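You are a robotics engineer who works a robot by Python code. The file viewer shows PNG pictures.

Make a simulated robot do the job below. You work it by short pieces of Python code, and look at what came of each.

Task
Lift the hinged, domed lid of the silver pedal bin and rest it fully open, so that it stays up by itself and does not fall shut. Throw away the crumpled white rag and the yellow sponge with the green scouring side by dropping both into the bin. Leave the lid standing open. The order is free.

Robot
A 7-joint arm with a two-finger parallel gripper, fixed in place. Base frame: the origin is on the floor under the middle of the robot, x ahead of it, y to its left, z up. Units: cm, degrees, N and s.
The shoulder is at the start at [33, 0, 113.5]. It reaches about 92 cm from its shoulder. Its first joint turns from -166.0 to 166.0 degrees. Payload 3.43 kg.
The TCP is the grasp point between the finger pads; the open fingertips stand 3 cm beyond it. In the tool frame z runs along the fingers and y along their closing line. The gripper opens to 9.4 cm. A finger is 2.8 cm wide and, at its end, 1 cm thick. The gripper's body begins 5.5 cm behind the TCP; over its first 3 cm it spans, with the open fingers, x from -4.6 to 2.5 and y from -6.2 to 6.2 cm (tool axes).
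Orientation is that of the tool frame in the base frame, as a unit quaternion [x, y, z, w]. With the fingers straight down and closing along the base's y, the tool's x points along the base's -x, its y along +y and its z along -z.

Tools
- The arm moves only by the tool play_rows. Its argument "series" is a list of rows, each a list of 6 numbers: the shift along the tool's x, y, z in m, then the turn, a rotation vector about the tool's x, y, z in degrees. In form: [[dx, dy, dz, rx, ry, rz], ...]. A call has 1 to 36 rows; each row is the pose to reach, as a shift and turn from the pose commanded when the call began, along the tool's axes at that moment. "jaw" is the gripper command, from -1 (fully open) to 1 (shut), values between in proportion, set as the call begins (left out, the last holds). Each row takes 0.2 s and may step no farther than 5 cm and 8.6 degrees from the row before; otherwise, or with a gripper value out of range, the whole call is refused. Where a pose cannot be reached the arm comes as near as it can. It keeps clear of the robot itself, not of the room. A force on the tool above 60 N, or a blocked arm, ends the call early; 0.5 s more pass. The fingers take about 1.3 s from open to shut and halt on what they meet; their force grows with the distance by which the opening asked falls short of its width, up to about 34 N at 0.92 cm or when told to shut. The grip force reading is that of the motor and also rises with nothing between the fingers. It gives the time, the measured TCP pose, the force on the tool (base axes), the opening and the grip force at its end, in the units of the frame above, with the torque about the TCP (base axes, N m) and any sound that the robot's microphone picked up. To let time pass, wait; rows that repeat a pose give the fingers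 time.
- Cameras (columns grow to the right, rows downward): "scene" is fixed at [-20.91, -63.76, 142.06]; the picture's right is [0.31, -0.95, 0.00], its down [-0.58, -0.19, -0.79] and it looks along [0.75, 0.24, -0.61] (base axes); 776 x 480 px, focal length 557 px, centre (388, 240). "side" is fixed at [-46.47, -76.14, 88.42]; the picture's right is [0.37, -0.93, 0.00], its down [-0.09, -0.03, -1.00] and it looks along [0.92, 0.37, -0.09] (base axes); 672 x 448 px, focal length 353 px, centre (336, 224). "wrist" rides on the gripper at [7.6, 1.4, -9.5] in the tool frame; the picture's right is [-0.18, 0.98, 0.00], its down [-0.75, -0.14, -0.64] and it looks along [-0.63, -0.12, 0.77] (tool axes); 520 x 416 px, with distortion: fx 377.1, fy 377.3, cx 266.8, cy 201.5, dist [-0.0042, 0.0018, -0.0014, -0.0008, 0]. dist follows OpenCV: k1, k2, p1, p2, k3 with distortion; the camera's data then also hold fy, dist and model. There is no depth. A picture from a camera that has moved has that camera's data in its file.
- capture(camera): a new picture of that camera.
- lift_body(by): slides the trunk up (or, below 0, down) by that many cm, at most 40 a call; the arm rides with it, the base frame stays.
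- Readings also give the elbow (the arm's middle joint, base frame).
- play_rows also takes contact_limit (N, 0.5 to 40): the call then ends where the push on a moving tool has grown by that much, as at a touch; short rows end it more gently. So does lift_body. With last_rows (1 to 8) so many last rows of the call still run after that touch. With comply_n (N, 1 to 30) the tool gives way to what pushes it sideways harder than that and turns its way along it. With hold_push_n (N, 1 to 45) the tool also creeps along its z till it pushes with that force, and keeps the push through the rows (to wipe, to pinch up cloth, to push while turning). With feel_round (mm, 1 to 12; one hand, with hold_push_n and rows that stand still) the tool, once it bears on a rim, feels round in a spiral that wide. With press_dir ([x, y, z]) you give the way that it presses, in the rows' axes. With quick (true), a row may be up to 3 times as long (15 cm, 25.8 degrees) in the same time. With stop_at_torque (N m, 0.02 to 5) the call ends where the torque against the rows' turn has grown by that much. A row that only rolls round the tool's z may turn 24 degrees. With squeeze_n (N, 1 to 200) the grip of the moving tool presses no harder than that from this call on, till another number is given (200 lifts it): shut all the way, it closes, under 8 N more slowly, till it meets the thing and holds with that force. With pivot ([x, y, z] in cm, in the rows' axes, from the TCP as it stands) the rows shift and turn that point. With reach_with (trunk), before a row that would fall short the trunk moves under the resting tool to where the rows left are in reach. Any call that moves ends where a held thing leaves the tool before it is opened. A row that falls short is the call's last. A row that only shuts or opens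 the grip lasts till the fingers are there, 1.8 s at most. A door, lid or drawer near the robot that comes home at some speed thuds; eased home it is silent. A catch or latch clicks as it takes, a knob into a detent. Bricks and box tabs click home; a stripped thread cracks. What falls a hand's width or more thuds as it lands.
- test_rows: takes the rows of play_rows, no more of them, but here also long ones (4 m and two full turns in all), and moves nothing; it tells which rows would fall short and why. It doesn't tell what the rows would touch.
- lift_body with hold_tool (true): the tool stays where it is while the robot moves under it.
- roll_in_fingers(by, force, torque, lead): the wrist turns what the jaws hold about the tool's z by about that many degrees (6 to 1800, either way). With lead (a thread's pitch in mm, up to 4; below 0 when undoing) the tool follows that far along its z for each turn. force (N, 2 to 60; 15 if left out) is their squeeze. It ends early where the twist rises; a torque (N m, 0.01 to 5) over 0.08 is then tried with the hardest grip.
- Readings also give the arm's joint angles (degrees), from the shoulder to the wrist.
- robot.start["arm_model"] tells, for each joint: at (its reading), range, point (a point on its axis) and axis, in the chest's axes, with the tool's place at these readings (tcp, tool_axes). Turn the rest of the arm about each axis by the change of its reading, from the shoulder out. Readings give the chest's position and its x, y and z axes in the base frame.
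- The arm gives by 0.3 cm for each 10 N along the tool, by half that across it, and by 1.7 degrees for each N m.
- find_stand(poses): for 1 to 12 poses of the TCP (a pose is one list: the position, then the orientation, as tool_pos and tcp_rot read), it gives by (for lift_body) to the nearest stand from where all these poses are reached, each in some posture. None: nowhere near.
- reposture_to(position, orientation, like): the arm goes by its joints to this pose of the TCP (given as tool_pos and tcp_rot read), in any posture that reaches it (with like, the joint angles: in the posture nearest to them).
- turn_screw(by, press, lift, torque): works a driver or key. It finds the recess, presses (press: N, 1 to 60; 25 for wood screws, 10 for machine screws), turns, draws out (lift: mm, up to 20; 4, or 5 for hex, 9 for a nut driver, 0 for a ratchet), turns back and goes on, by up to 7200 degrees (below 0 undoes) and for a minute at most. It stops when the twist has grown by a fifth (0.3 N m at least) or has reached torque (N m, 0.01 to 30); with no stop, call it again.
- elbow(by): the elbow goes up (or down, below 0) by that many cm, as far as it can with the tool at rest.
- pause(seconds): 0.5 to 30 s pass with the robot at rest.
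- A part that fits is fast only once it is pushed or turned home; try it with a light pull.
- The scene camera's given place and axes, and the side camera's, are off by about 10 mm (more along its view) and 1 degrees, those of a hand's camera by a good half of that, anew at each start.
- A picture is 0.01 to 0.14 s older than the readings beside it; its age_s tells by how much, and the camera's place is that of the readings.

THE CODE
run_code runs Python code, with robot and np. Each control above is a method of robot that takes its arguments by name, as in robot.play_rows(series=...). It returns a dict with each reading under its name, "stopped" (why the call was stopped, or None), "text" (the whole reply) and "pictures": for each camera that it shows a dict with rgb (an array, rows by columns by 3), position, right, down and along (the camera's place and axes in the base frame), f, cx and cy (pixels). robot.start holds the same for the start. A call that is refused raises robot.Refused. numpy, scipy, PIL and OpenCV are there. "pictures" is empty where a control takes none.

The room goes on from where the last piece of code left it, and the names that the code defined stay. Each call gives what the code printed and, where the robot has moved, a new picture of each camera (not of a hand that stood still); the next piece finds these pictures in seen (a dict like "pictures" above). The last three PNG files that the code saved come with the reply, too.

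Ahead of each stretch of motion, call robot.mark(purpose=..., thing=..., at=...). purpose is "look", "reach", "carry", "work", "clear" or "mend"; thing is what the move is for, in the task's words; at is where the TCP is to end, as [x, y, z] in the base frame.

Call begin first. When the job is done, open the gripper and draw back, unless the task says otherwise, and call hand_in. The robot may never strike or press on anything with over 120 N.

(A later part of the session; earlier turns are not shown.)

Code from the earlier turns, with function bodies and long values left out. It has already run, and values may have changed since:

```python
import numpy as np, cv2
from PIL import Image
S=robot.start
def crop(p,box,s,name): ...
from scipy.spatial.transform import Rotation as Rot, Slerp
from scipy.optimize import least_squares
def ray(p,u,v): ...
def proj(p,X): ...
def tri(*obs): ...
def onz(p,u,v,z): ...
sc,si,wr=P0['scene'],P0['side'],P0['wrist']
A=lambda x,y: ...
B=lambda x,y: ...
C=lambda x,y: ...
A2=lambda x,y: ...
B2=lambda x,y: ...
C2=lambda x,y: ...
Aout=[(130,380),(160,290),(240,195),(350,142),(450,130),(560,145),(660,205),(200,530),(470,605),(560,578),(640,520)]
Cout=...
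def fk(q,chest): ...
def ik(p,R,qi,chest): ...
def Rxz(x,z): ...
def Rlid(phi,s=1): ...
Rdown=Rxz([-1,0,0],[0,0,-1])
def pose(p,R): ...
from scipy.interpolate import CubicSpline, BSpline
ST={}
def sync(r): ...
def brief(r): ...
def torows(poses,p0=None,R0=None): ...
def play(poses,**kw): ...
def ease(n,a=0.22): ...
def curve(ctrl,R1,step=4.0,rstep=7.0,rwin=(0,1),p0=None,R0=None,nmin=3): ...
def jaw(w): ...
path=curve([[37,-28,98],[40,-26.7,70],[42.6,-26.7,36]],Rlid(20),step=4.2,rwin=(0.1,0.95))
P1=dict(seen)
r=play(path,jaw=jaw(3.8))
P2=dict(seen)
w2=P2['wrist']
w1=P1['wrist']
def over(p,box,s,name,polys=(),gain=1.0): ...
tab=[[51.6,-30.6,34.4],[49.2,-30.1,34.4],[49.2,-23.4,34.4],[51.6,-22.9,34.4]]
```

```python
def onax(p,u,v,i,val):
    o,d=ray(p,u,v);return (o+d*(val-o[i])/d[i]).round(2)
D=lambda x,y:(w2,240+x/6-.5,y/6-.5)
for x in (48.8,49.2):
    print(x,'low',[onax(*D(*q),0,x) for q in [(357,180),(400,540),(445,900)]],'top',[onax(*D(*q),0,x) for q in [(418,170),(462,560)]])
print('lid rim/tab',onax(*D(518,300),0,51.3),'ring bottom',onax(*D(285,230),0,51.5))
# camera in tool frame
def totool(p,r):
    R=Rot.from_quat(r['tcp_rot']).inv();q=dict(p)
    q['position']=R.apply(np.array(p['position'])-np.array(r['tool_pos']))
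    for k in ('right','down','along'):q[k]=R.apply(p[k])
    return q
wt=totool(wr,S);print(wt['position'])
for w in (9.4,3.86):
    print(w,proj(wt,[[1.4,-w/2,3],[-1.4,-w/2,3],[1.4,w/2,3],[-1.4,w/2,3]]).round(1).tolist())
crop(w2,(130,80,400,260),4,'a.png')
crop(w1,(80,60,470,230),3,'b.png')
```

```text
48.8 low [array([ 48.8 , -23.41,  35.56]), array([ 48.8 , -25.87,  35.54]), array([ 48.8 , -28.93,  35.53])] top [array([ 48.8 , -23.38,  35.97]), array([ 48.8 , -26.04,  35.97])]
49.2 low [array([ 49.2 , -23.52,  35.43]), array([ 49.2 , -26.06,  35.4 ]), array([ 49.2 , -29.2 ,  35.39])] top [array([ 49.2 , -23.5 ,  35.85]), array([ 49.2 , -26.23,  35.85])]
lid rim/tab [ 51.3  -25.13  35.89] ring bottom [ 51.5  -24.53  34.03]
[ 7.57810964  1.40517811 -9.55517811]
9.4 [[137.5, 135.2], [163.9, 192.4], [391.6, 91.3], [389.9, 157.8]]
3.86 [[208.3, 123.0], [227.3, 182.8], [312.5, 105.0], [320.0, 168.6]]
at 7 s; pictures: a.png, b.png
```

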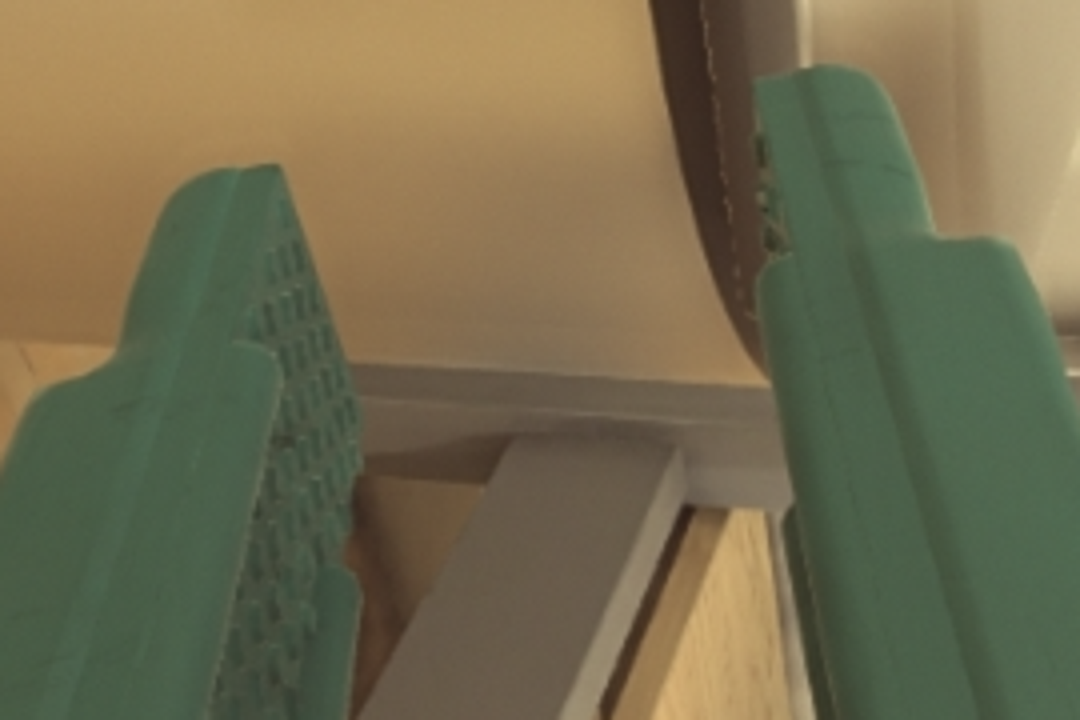

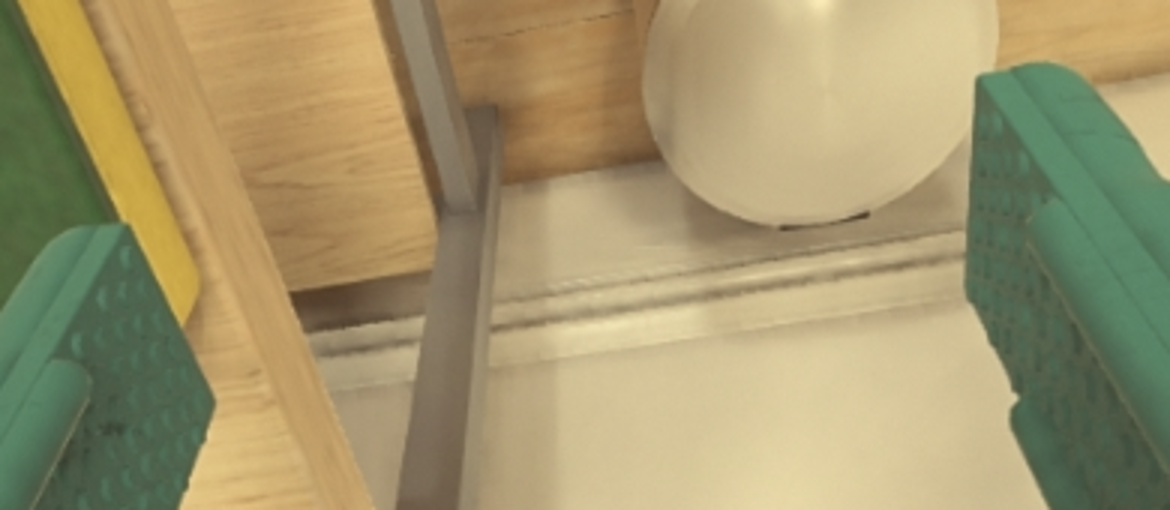

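```python
def tips(pos,R,w):
    return [(R.apply([[1.4,s*w/2,3],[-1.4,s*w/2,3],[-1.4,s*(w/2+1),3],[1.4,s*(w/2+1),3],[1.4,s*w/2,3]])+pos,(255,0,0)) for s in (-1,1)]
over(sc,(285,85,415,150),8,'a.png',tips(np.array(S['tool_pos']),Rot.from_quat(S['tcp_rot']),9.4))
over(P1['scene'],(285,165,415,230),8,'b.png',tips(np.array([35.69,-40.66,104.74]),Rdown,9.4))
over(si,(290,50,365,105),12,'c.png',tips(np.array(S['tool_pos']),Rot.from_quat(S['tcp_rot']),9.4))
```

```text
at 7 s; pictures: a.png, b.png, c.png
```

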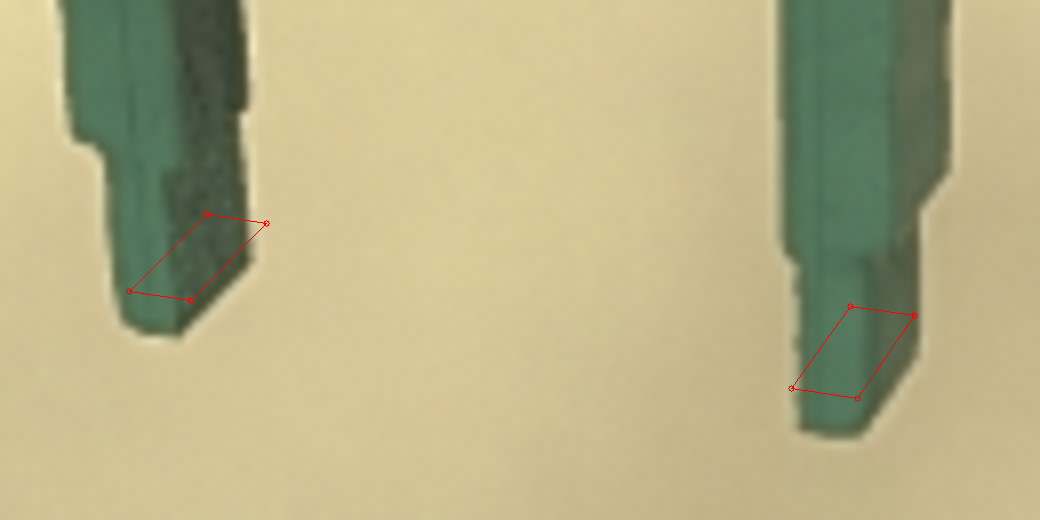

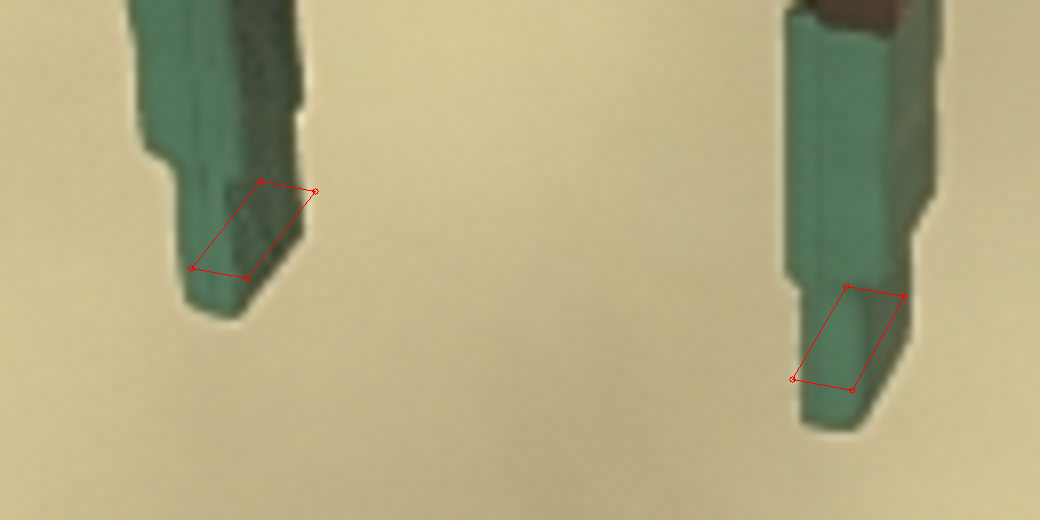

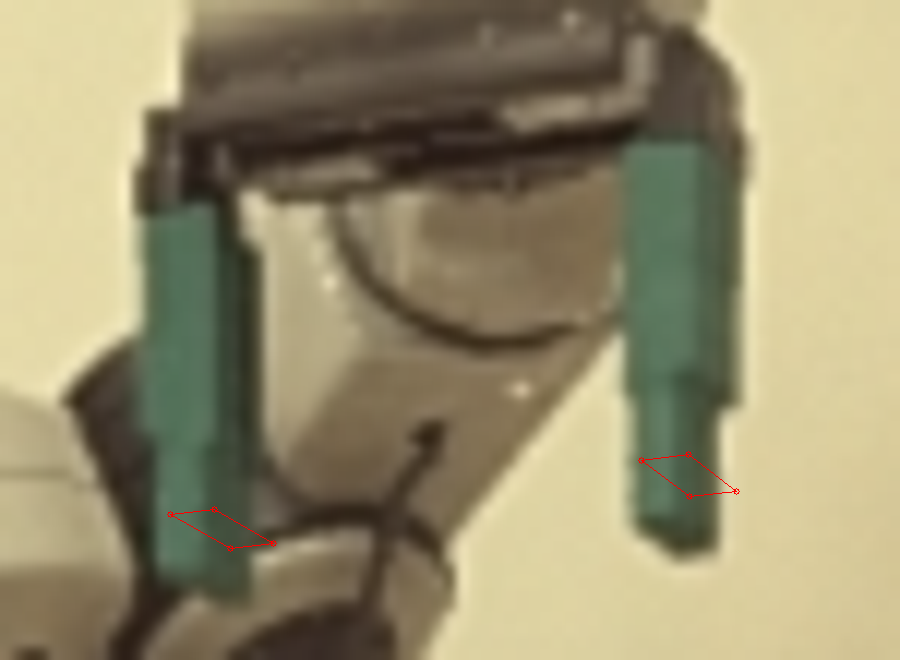

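```python
def adj(p,d):
    q=dict(p);M=np.c_[p['right'],p['down'],p['along']]
    q['position']=np.array(p['position'])+M@d[:3]
    M2=M@Rot.from_rotvec(np.radians(d[3:])).as_matrix()
    q['right'],q['down'],q['along']=M2.T
    return q
def cid(p): return 2 if 'dist' in p else (0 if p['cx']==388 else 1)
E=lambda x,y:(w1,280+x/7-.5,y/7-.5)
Fa=lambda x,y:(sc,285+x/8-.5,85+y/8-.5);Fb=lambda x,y:(sc,285+x/8-.5,165+y/8-.5);Fc=lambda x,y:(si,290+x/12-.5,50+y/12-.5)
T0=(np.array(S['tool_pos']),Rot.from_quat(S['tcp_rot']));T1=(np.array([35.69,-40.66,104.74]),Rdown);TI=(np.zeros(3),Rot.identity())
KN=[(Fa(180,337),T0,1,1,9.4),(Fa(253,263),T0,-1,1,9.4),(Fa(799,431),T0,1,-1,9.4),
    (Fb(237,320),T1,1,1,9.4),(Fb(303,236),T1,-1,1,9.4),(Fb(801,424),T1,1,-1,9.4),
    (Fc(250,603),T0,-1,1,9.4),(Fc(636,525),T0,1,-1,9.4),
    ((wt,122.7,134.0),TI,1,-1,9.4),((wt,151.3,193.8),TI,-1,-1,9.4),((wt,404.8,84.7),TI,1,1,9.4),((wt,401.3,159),TI,-1,1,9.4),
    ((wt,199.3,120.5),TI,1,-1,3.86),((wt,318.2,99.3),TI,1,1,3.86)]
TR={'tabRO':[A(385,660),B(330,380),C(388,10),E(361,103),D(450,945)],
 'tabRI':[A(420,610),B(365,362),C(378,92),E(352,203)],
 'tabLI':[A(232,565),B(222,328),C(626,48),E(630,148)],
 'tabLO':[A(219,620),B(205,355),E(611,50),D(352,130)],
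 'apex':[A(432,295),B(400,195),C(540,485),E(528,625)],
 'hR':[C(445,803),E(418,957)],'hL':[C(635,773),E(630,922)],
 'corner':[(sc,390,365),(si,341,188.5)],
 'spNR':[A2(262,468),C2(215,38),B2(335,393)],'spFR':[A2(314,292),C2(420,470)],'spFL':[A2(146,259),C2(673,430)],
 'spNL':[A2(78,428),(w1,75,41)],
 'ragtip':[A2(415,372),C2(316,446),(w1,24,176)],'ragpeak':[A2(505,102),B2(527,282)],
 'baseNR':[A2(845,283),C2(8,820)],'baseFL':[A2(457,62),C2(645,1000),(w1,139,326)]}
def bundle():
    names=list(TR);X0=np.array([tri(*TR[n])[0] for n in names])
    def f(v):
        d=v[:18].reshape(3,6);g=v[18:21];X=v[21:].reshape(-1,3);res=[]
        for (p,u,w),(t,R),sx,sy,W in KN:
            res+=list((proj(adj(p,d[cid(p)]),t+R.apply([sx*(1.4+g[0]),sy*(W/2+g[1]),3+g[2]]))[0]-[u,w])/0.8)
        for n,x in zip(names,X):
            for p,u,w in TR[n]:
                dist=np.linalg.norm(x-p['position'])
                res+=list((proj(adj(p,d[cid(p)]),x)[0]-[u,w])/(0.6+40/dist))
        res+=list((d/np.array([[.8,.8,1.4,.7,.7,.7]]*2+[[.45,.45,.8,.4,.4,.4]])).ravel())+list(g/0.1)
        return np.array(res)
    r=least_squares(f,np.r_[np.zeros(21),X0.ravel()],loss='soft_l1')
    print(r.x[:18].reshape(3,6).round(2),r.x[18:21].round(2),np.sqrt((r.fun**2).mean()))
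    for n,x in zip(names,r.x[21:].reshape(-1,3)):print(n,x.round(2))
    return r.x[:18].reshape(3,6)
DC=bundle()
cal=lambda p:adj(p,DC[cid(p)])
co=lambda o:(cal(o[0]),o[1],o[2])
print('wall',[onz(*co(o),0) for o in [(sc,0,281),(sc,300,357),(si,100,346),(si,285,390),(wr,270,102),(wr,420,77),(w1,247,121.5),(w1,465,85)]])
for z in (35,35.5,36):
  for nm,f,o in (('sc',A,Aout),('wr',C,Cout)):
    Q=np.array([onz(*co(f(*q)),z) for q in o])[:,:2]
    r=least_squares(lambda c:np.linalg.norm(Q-c[:2],axis=1)-c[2],[64,-26,12])
    print(z,nm,r.x.round(2),np.abs(r.fun).max().round(2))
  print('hinge',onz(*co(C(445,803)),z),onz(*co(C(635,773)),z),onz(*co(E(418,957)),z),onz(*co(E(630,922)),z))
```

```text
[[-0.14 -0.58  0.94  0.18  0.09  0.01]
 [ 0.    0.06 -0.83  0.59  0.36 -0.39]
 [ 0.01 -0.17  1.11 -0.3   0.19 -0.07]] [-0.02  0.09 -0.02] 0.4980204581834797
tabRO [ 50.03 -30.33  35.03]
tabRI [ 52.43 -30.85  35.04]
tabLI [ 52.36 -23.23  35.13]
tabLO [ 49.8  -23.79  35.13]
apex [ 64.65 -26.86  37.76]
hR [ 75.76 -30.69  37.23]
hL [ 76.64 -23.54  35.69]
corner [ 21.8  -50.2   89.69]
spNR [ 33.03 -56.71  92.75]
spFR [ 42.06 -56.72  93.07]
spFL [ 42.12 -50.69  93.08]
spNL [ 33.32 -50.52  92.43]
ragtip [ 42.28 -60.56  90.15]
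ragpeak [ 47.67 -61.82  98.54]
baseNR [ 51.42 -74.96  90.79]
baseFL [ 61.98 -59.3   91.  ]
wall [array([ 86.64, 126.64,   0.  ]), array([87.51,  1.5 ,  0.  ]), array([ 86.63, 122.91,   0.  ]), array([86.87,  0.83,  0.  ]), array([ 87.11, -48.42,   0.  ]), array([87.39,  3.09,  0.  ]), array([ 87.6 , -56.57,  -0.  ]), array([87.49, 13.24,  0.  ])]
35 sc [ 64.72 -26.83  12.46] 0.39
35 wr [ 64.56 -26.86  12.63] 0.21
hinge [ 76.95 -30.36  35.  ] [ 77.01 -23.39  35.  ] [ 77.16 -30.51  35.  ] [ 77.09 -23.41  35.  ]
35.5 sc [ 64.33 -27.    12.4 ] 0.38
35.5 wr [ 64.36 -26.93  12.56] 0.21
hinge [ 76.68 -30.41  35.5 ] [ 76.74 -23.48  35.5 ] [ 76.85 -30.57  35.5 ] [ 76.79 -23.52  35.5 ]
36 sc [ 63.93 -27.17  12.35] 0.38
36 wr [ 64.16 -27.    12.49] 0.21
hinge [ 76.41 -30.46  36.  ] [ 76.47 -23.57  36.  ] [ 76.54 -30.62  36.  ] [ 76.48 -23.62  36.  ]
at 7 s; pictures: none, as the robot has not moved
```

```python
print('low',[onax(*co(D(*q)),0,49.85) for q in [(357,180),(400,540),(445,900)]],'top',[onax(*co(D(*q)),0,49.85) for q in [(418,170),(462,560)]])
print('lid rim/tab',onax(*co(D(518,300)),0,52.05),'ring bottom',onax(*co(D(285,230)),0,52.2))
YB=-27.0
def tcp_from_L(Lx,Lz,phi,w):
    R=Rlid(phi);return np.array([Lx,YB,Lz])-R.apply([0,-w/2,3]),R
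p,R=tcp_from_L(51.25,34.05,20,2.8);print(p)
robot.mark(purpose='reach',thing='lid of the silver pedal bin',at=p.round(2).tolist())
r=play(curve([p],R,step=1.2),jaw=jaw(2.8))
```

```text
low [array([ 49.85, -24.12,  35.11]), array([ 49.85, -26.62,  35.09]), array([ 49.85, -29.73,  35.09])] top [array([ 49.85, -24.09,  35.52]), array([ 49.85, -26.79,  35.54])]
lid rim/tab [ 52.05 -25.75  35.53] ring bottom [ 52.2  -25.15  33.71]
[ 48.90975034 -27.          36.3916301 ]
{'stopped': None, 'time': 8.5, 'tool_pos': [48.71, -26.98, 36.43], 'tcp_rot': [0.58, 0.58, 0.41, 0.4], 'wrist_force': [0.2, -0.1, 0.0], 'wrist_torque': [0.0, 0.02, -0.01], 'gripper_width': 2.84, 'grasp_force': 0.1, 'joint angles': [62.7, 44.3, 138.1, 50.7, -35.6, -97.3, -74.5], 'elbow': [41.8, -22.55, 74.14], 'chest position': [32.99, -0.06, 102.53]}
["joints allow a turn about the tool's z of: [250.0, -140.0]"]
at 9 s; pictures: scene, wrist, side
```

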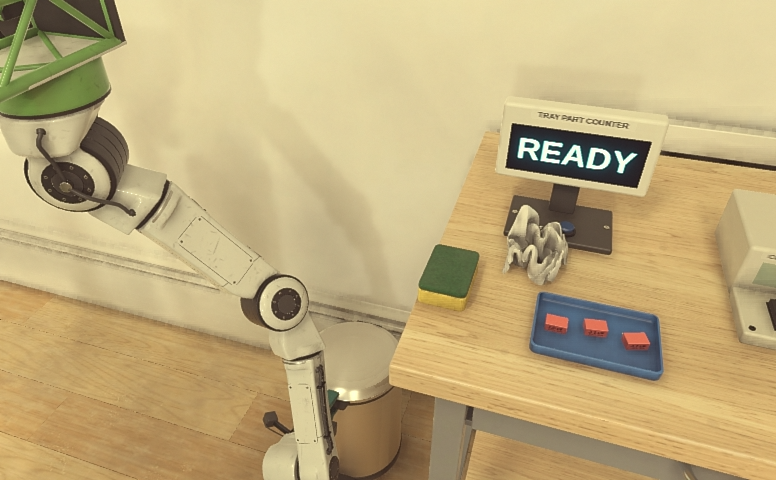

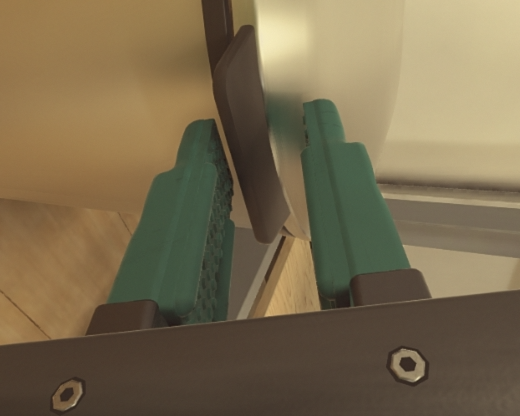

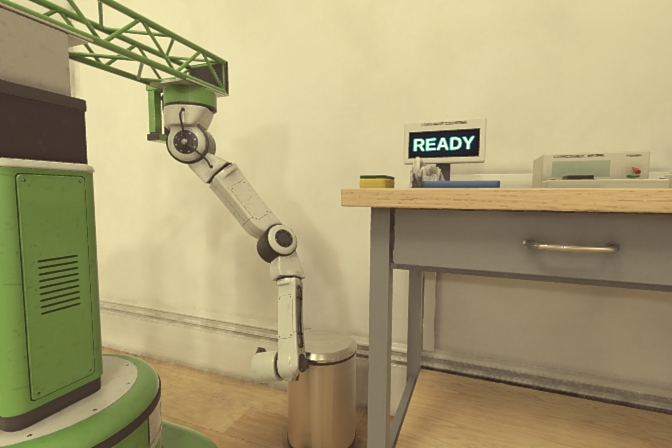

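```python
P3=dict(seen);w3=P3['wrist']
H=np.array([76.8,35.0])
def lidpt(th,r,n,y=YB):
    a=np.radians(th);return np.array([H[0]-r*np.cos(a)+n*np.sin(a),y,H[1]+r*np.sin(a)+n*np.cos(a)])
def tabpoly(th):
    return [([lidpt(th,H[0]-x,z-H[1],y) for x,y in [(52.45,-30.85),(49.85,-30.4),(49.85,-23.65),(52.45,-23.2)]],c) for z,c in ((35.1,(255,0,0)),(35.53,(0,0,255)))]
over(cal(w3),(160,0,380,260),4,'a.png',tabpoly(0),gain=1.3)
def arcpose(th,w=2.1):
    phi=np.interp(th,[0,15,90,110],[20,20,56,60])
    rL=np.interp(th,[0,6,35,110],[25.5,25.4,25.0,25.0])
    n=0.1+min(0,np.tan(np.radians(th-phi)))*(26.95-rL)
    L=lidpt(th,rL,n);return tcp_from_L(L[0],L[2],phi,w)
arc=[arcpose(t) for t in -0.7+ease(20)*65.7]
print([p.round(1).tolist() for p,_ in arc])
print(robot.test_rows(series=torows(arc+[arcpose(t) for t in (72,80,88,96,104)]))['text'])
```

```text
[[48.8, -27.0, 36.6], [48.9, -27.0, 37.4], [49.0, -27.0, 38.7], [49.2, -27.0, 40.3], [49.6, -27.0, 42.2], [50.1, -27.0, 44.0], [50.8, -27.0, 45.8], [51.6, -27.0, 47.6], [52.5, -27.0, 49.2], [53.5, -27.0, 50.8], [54.6, -27.0, 52.3], [55.8, -27.0, 53.7], [57.1, -27.0, 55.1], [58.5, -27.0, 56.4], [59.9, -27.0, 57.5], [61.4, -27.0, 58.6], [62.8, -27.0, 59.5], [63.9, -27.0, 60.0], [64.6, -27.0, 60.4], [64.9, -27.0, 60.5]]
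every row is in reach
at 9 s; pictures: scene, wrist, side, a.png
```

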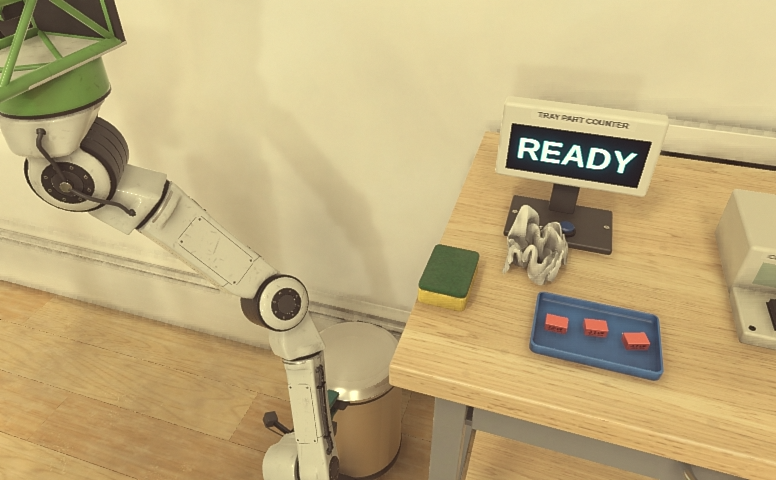

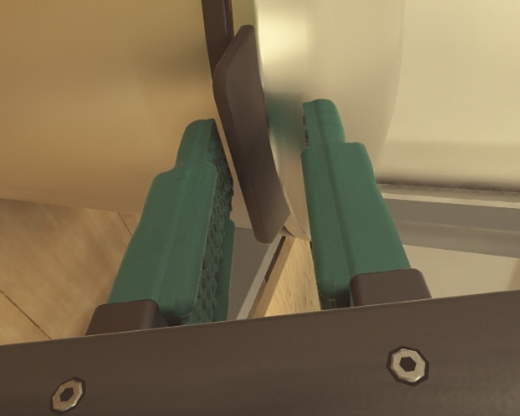

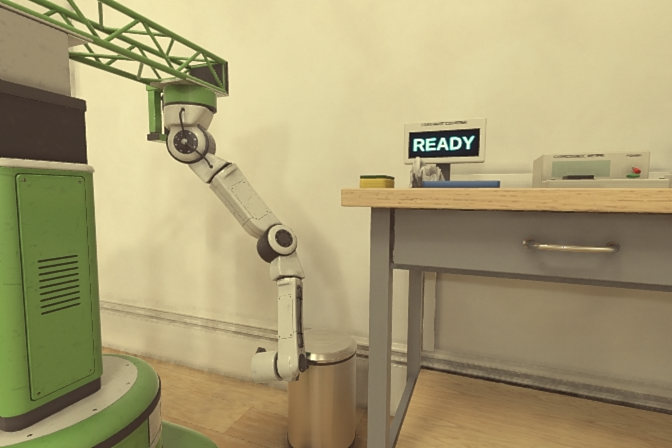

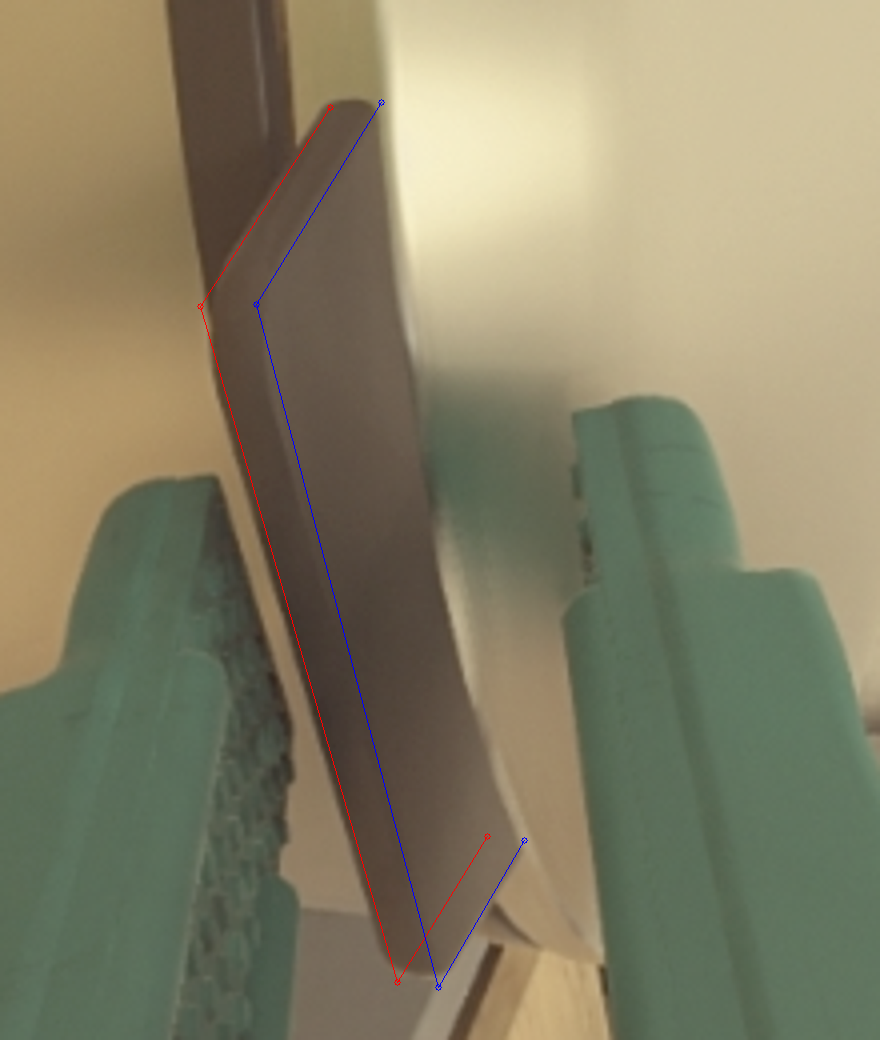

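```python
H=np.array([76.9,34.7])
def arcpose(th,w=2.1,depth=None,phi=None):
    if phi is None: phi=np.interp(th,[0,15,90,110],[20,20,56,60])
    if depth is None: depth=np.interp(th,[0,10],[1.4,1.6])
    n=35.1-H[1]+min(0,np.tan(np.radians(th-phi)))*depth
    L=lidpt(th,H[0]-49.85-depth,n);return tcp_from_L(L[0],L[2],phi,w)
arc=[arcpose(t) for t in -0.7+ease(20)*60.7]
robot.mark(purpose='work',thing='lid of the silver pedal bin',at=arc[-1][0].round(2).tolist())
r=play(arc,jaw=jaw(2.1))
P4={k:robot.capture(camera=k)['pictures'][k] for k in ('wrist','scene','side')}
over(cal(P4['wrist']),(130,0,400,260),4,'a.png',tabpoly(60),gain=1.3)
```

```text
{'stopped': None, 'time': 13.0, 'tool_pos': [62.82, -26.99, 59.52], 'tcp_rot': [0.65, 0.64, 0.29, 0.29], 'wrist_force': [-0.7, 0.0, 2.3], 'wrist_torque': [-0.02, 0.05, -0.03], 'gripper_width': 2.14, 'grasp_force': 0.1, 'joint angles': [18.5, 85.3, 134.0, 112.1, -37.0, -93.0, -60.1], 'elbow': [67.15, -14.55, 97.11], 'chest position': [33.02, 0.0, 102.49]}
["joints allow a turn about the tool's z of: [240.0, -200.0]"]
at 13 s; pictures: scene, wrist, side, a.png
```

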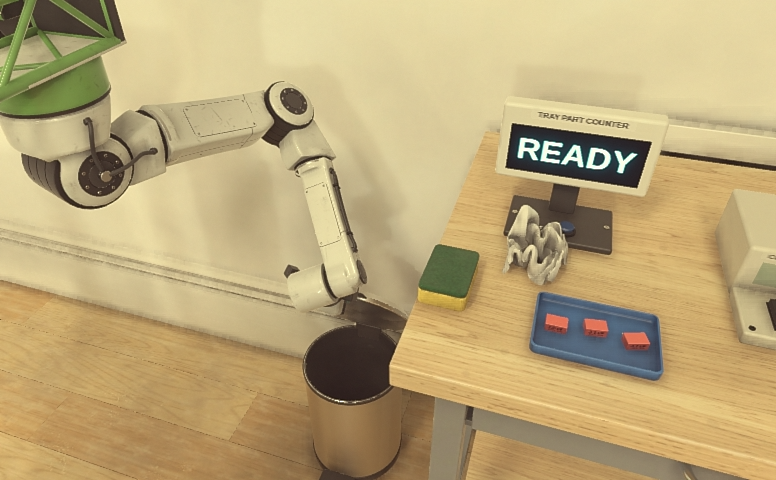

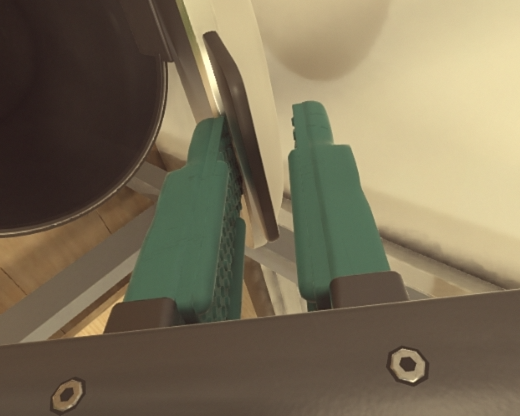

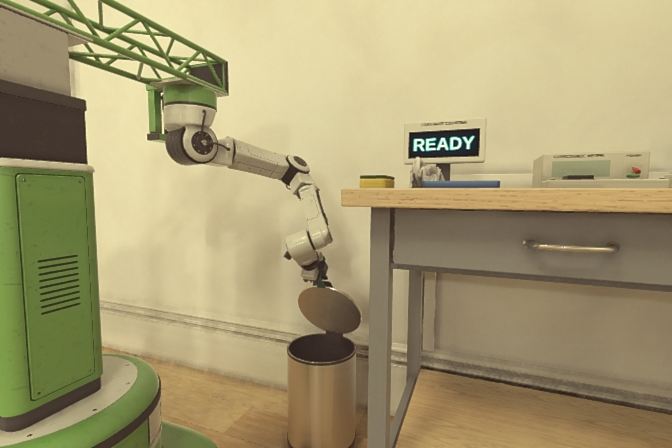

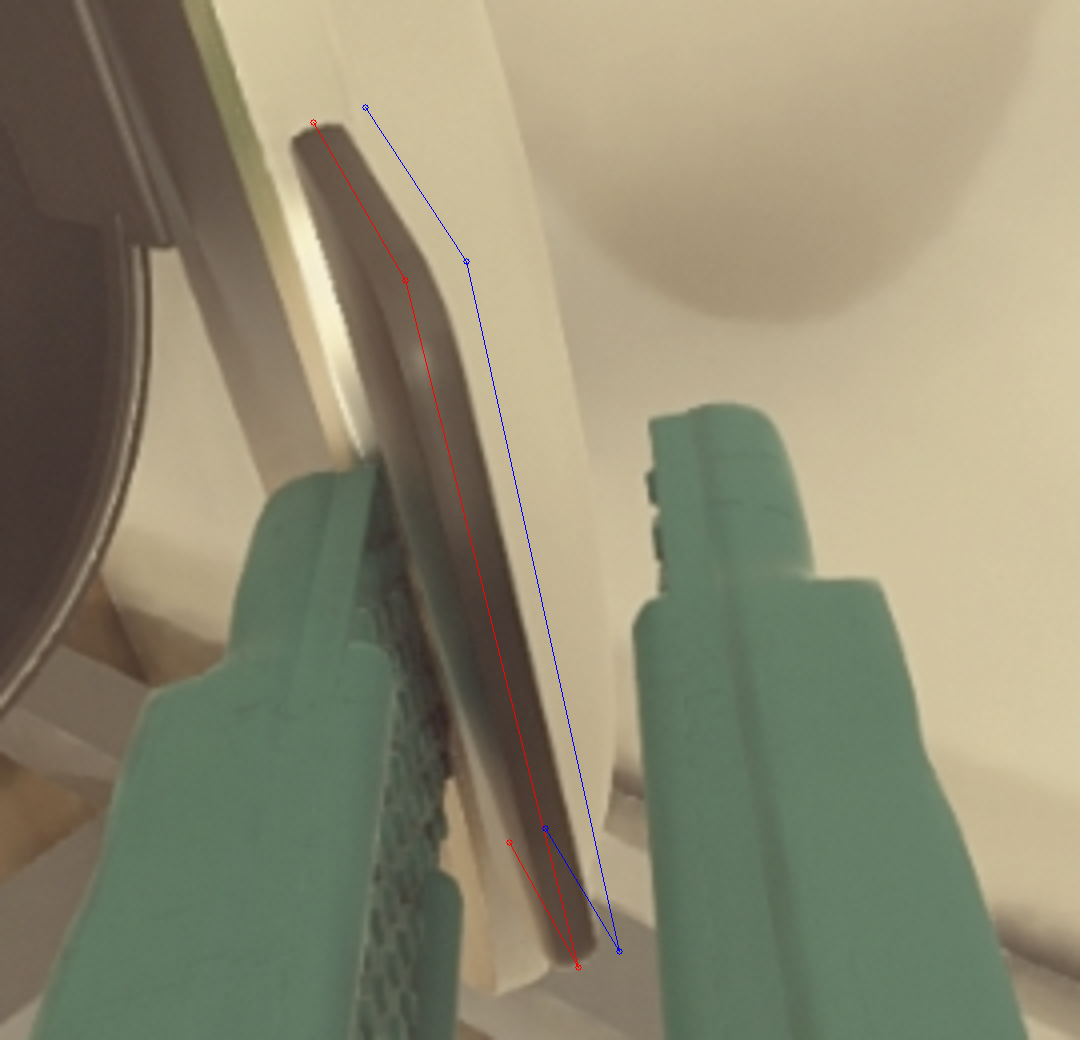

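```python
def fittab(p,obs,th0):
    pts=[(52.45,-23.2,35.1),(52.45,-23.2,35.53),(49.85,-30.4,35.1),(49.85,-30.4,35.53)]
    def f(v):
        Q=[lidpt(v[0],H[0]-x+v[1],z-H[1],y+v[2]) for x,y,z in pts]
        return np.r_[(proj(p,np.array(Q))-obs).ravel(),v[2]/0.1]
    r=least_squares(f,[th0,0,0]);return r.x.round(2),r.fun.round(1)
print(fittab(cal(w3),np.array([(328,104),(376,103),(388,965),(432,972)])/4+[159.5,-.5],0))
print(fittab(cal(P4['wrist']),np.array([(293,143),(340,125),(555,962),(596,945)])/4+[129.5,-.5],60))
F=[robot.capture(camera='side').get('wrist_force') for i in range(8)];print(F)
def circ(c,R,z):
    a=np.linspace(0,2*np.pi,60);return np.c_[c[0]+R*np.cos(a),c[1]+R*np.sin(a),np.full(60,z)]
def lidcirc(th):
    return np.array([lidpt(th,H[0]-x,z-H[1],y) for x,y,z in circ((64.55,-26.95),12.55,34.75)])
over(cal(P4['side']),(270,250,390,380),8,'a.png',[(lidcirc(59.6),(255,0,0)),(circ((64.55,-26.95),12.4,34.6),(0,0,255))],gain=1.3)
over(cal(P4['wrist']),(0,0,300,260),4,'b.png',[(circ((64.55,-26.95),12.4,34.6),(0,0,255)),([[76.9,-30.5,34.7],[76.9,-23.5,34.7]],(255,0,0))],gain=1.8)
```

```text
(array([-0.36, -0.24, -0.05]), array([-0.4,  0.4, -0.1, -0.5,  0.7,  0.2, -0.1, -0.1, -0.5]))
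(array([59.63, -0.34, -0.16]), array([-0.1, -0.8,  0.8, -0. , -0.4,  0. , -0.5,  0.5, -1.6]))
[None, None, None, None, None, None, None, None]
at 13 s; pictures: a.png, b.png
```

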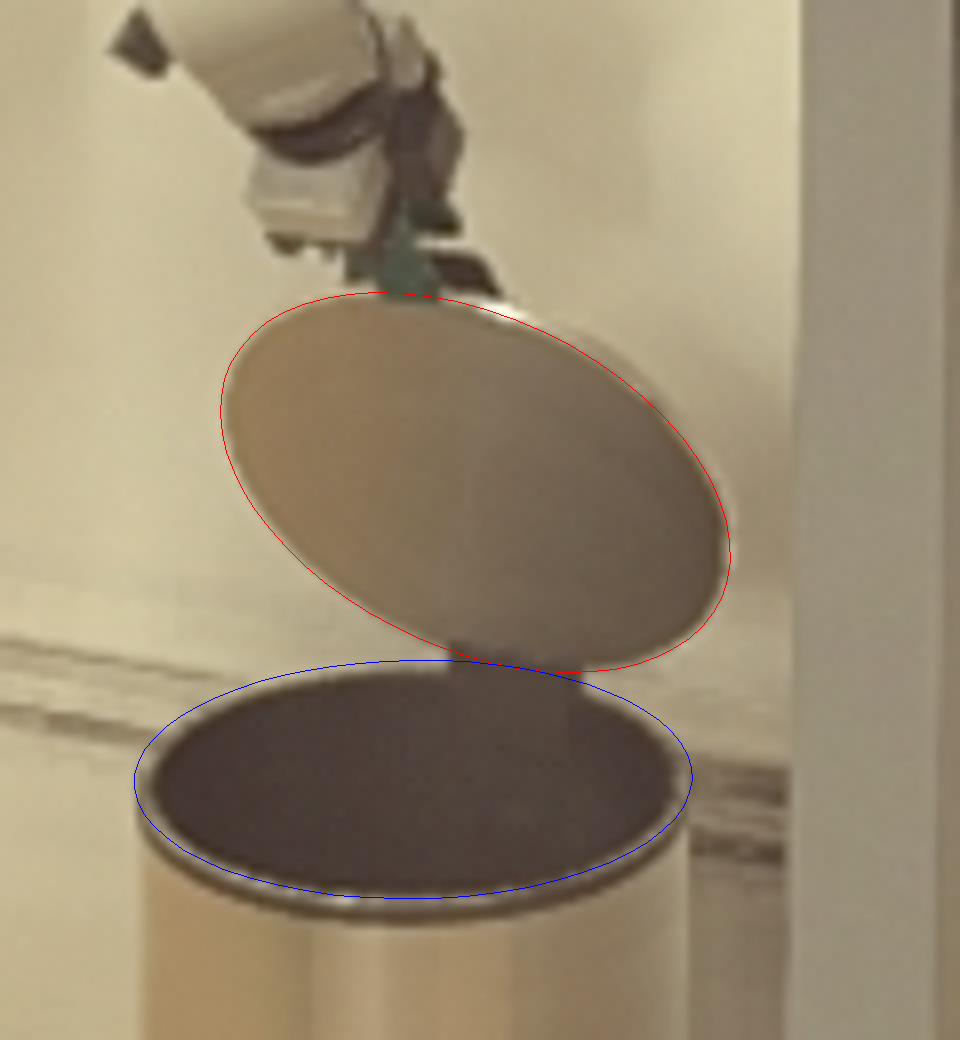

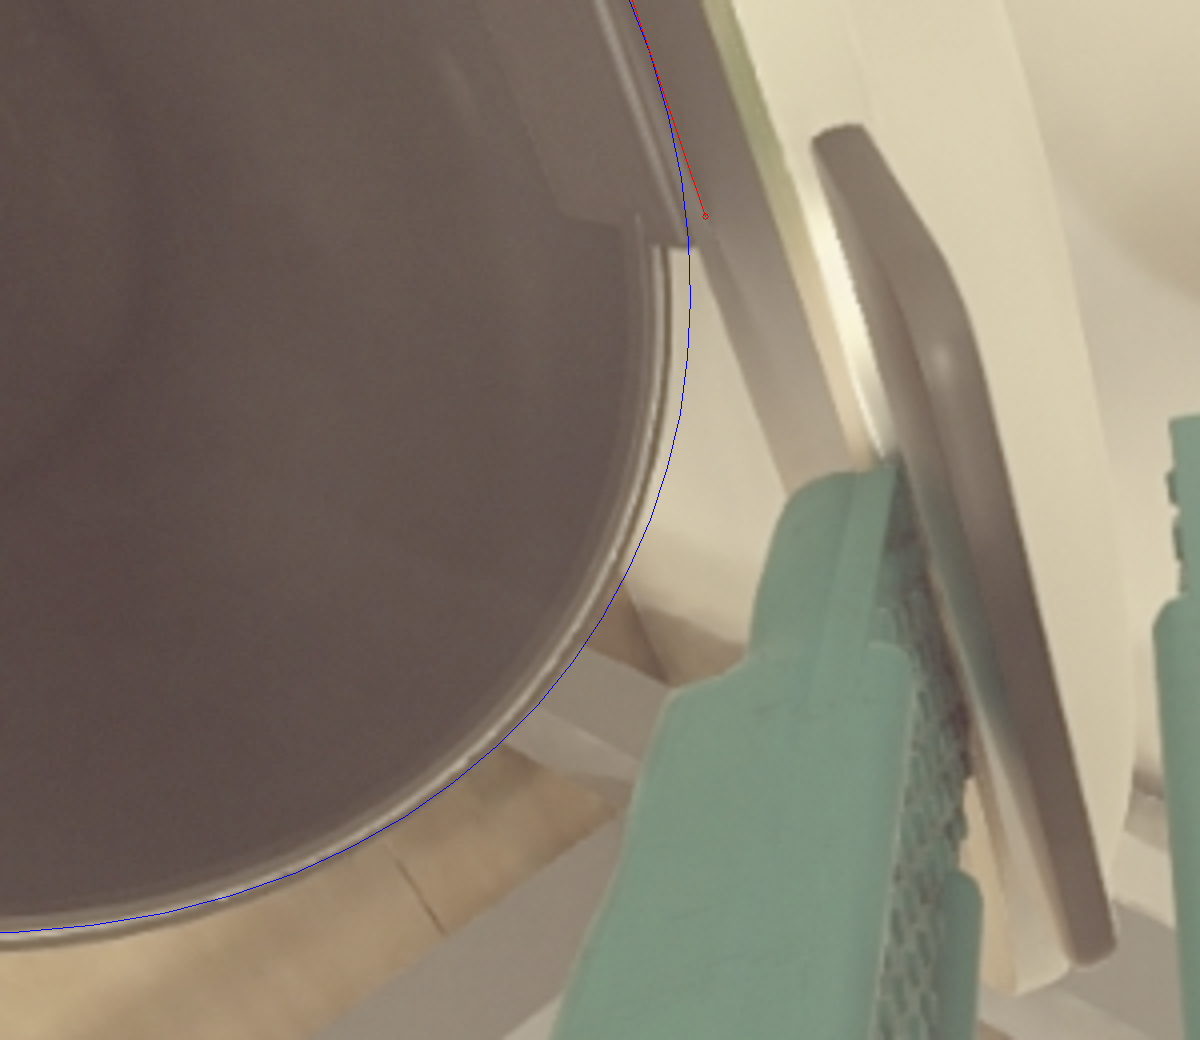

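```python
s=ease(14,0.3)
arc=[arcpose(60+30*u,w=np.interp(u,[0,0.15],[2.1,1.5]),depth=1.55,phi=41.6+(70-41.6)*u) for u in s]
t=robot.test_rows(series=torows(arc))['text'];print(t)
if 'every row' in t:
    robot.mark(purpose='work',thing='lid of the silver pedal bin',at=arc[-1][0].round(2).tolist())
    r=play(arc,jaw=jaw(1.5))
    P5={k:robot.capture(camera=k)['pictures'][k] for k in ('wrist','scene','side')}
    over(cal(P5['wrist']),(130,0,400,260),4,'a.png',tabpoly(90),gain=1.3)
```

```text
every row is in reach
{'stopped': None, 'time': 16.1, 'tool_pos': [76.88, -26.97, 63.26], 'tcp_rot': [0.7, 0.7, 0.12, 0.12], 'wrist_force': [0.5, -0.6, -0.1], 'wrist_torque': [0.02, 0.0, 0.01], 'gripper_width': 1.52, 'grasp_force': 0.1, 'joint angles': [-3.5, 93.6, 123.6, 91.5, -69.5, -57.2, -9.2], 'elbow': [70.12, -0.86, 102.4], 'chest position': [33.03, 0.01, 102.41]}
["joints allow a turn about the tool's z of: [180.0, -230.0]"]
at 16 s; pictures: scene, wrist, side, a.png
```

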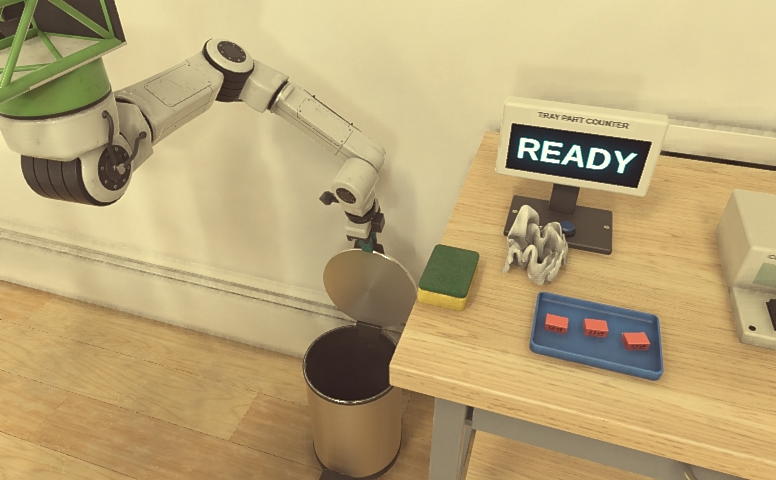

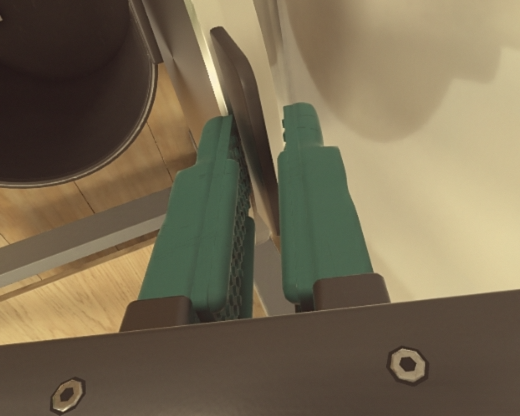

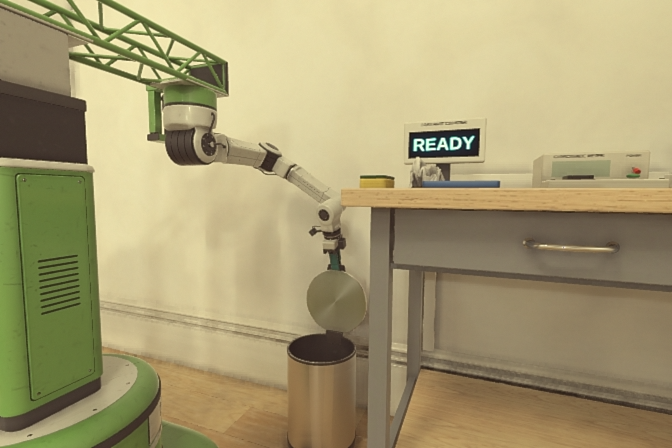

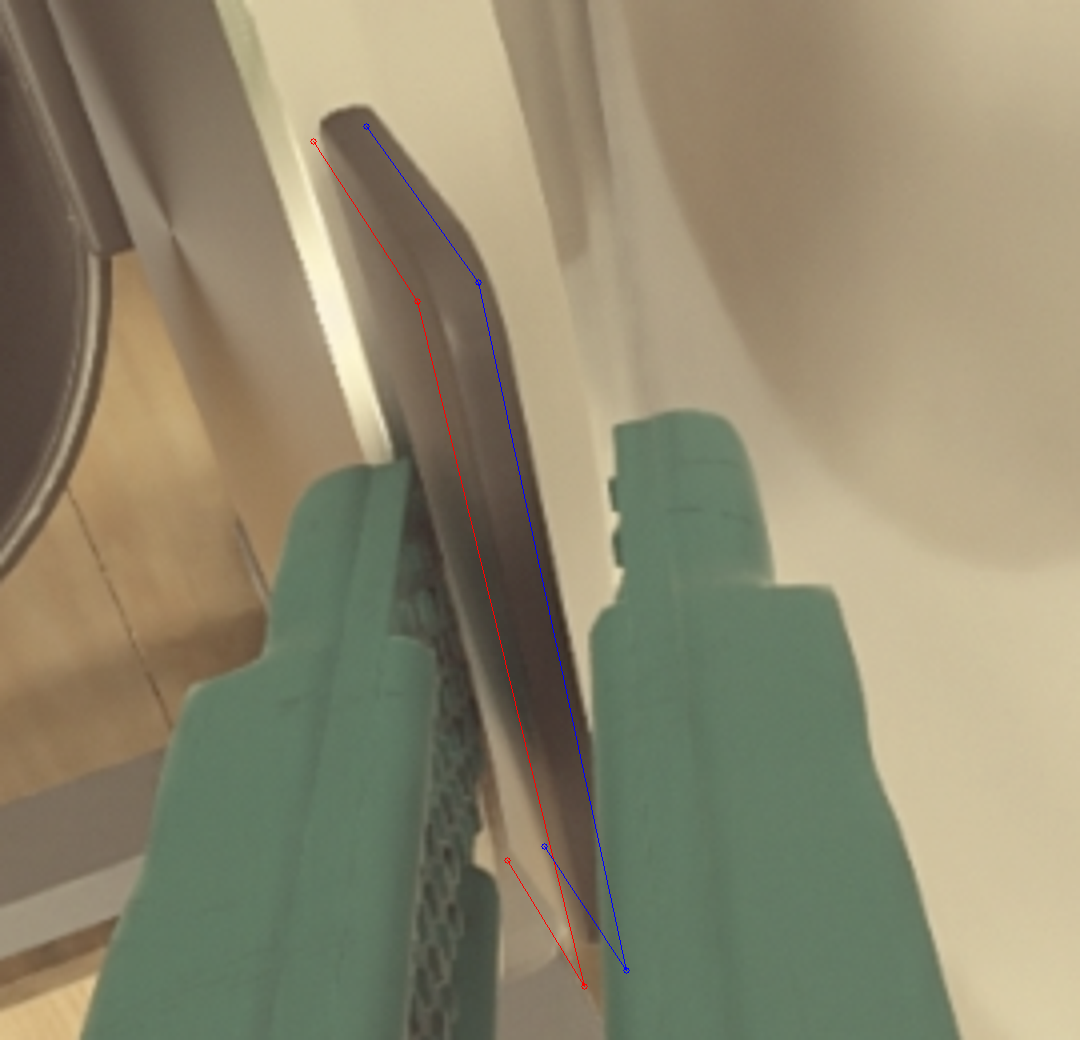

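```python
s=np.linspace(0,1,17)[1:]
arc=[arcpose(90+10*u,w=1.5,depth=1.55+0.2*u,phi=70-2*u) for u in s]
robot.mark(purpose='work',thing='lid of the silver pedal bin',at=arc[-1][0].round(2).tolist())
r=play(arc,contact_limit=2.0)
P6={k:robot.capture(camera=k)['pictures'][k] for k in ('wrist','scene','side')}
def thL(r):
    L=np.array(r['tool_pos'])+Rot.from_quat(r['tcp_rot']).apply([0,-r['gripper_width']/2,3])
    return np.degrees(np.arctan2(L[2]-H[1],H[0]-L[0]))-0.9,np.hypot(L[2]-H[1],H[0]-L[0])
print(thL(r))
over(cal(P6['wrist']),(130,0,400,260),4,'a.png',tabpoly(thL(r)[0]),gain=1.3)
```

```text
{'stopped': "stopped in row 7: the force on the tool changed by as much as was asked; the commanded pose now lies on the row's line, as far along as the tool got", 'time': 17.9, 'tool_pos': [78.07, -26.94, 62.94], 'tcp_rot': [0.7, 0.7, 0.12, 0.12], 'wrist_force': [-0.9, 0.3, -0.1], 'wrist_torque': [-0.02, 0.01, 0.01], 'gripper_width': 1.53, 'grasp_force': 0.8, 'joint angles': [-3.2, 93.1, 124.1, 89.1, -69.9, -56.3, -7.5], 'elbow': [70.38, -1.04, 102.55], 'chest position': [32.93, -0.07, 102.57]}
["joints allow a turn about the tool's z of: [180.0, -230.0]", "stopped in row 7: the force on the tool changed by as much as was asked; the commanded pose now lies on the row's line, as far along as the tool got"]
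(np.float64(92.46554645928391), np.float64(25.20298160811562))
at 18 s; pictures: scene, wrist, side, a.png
```

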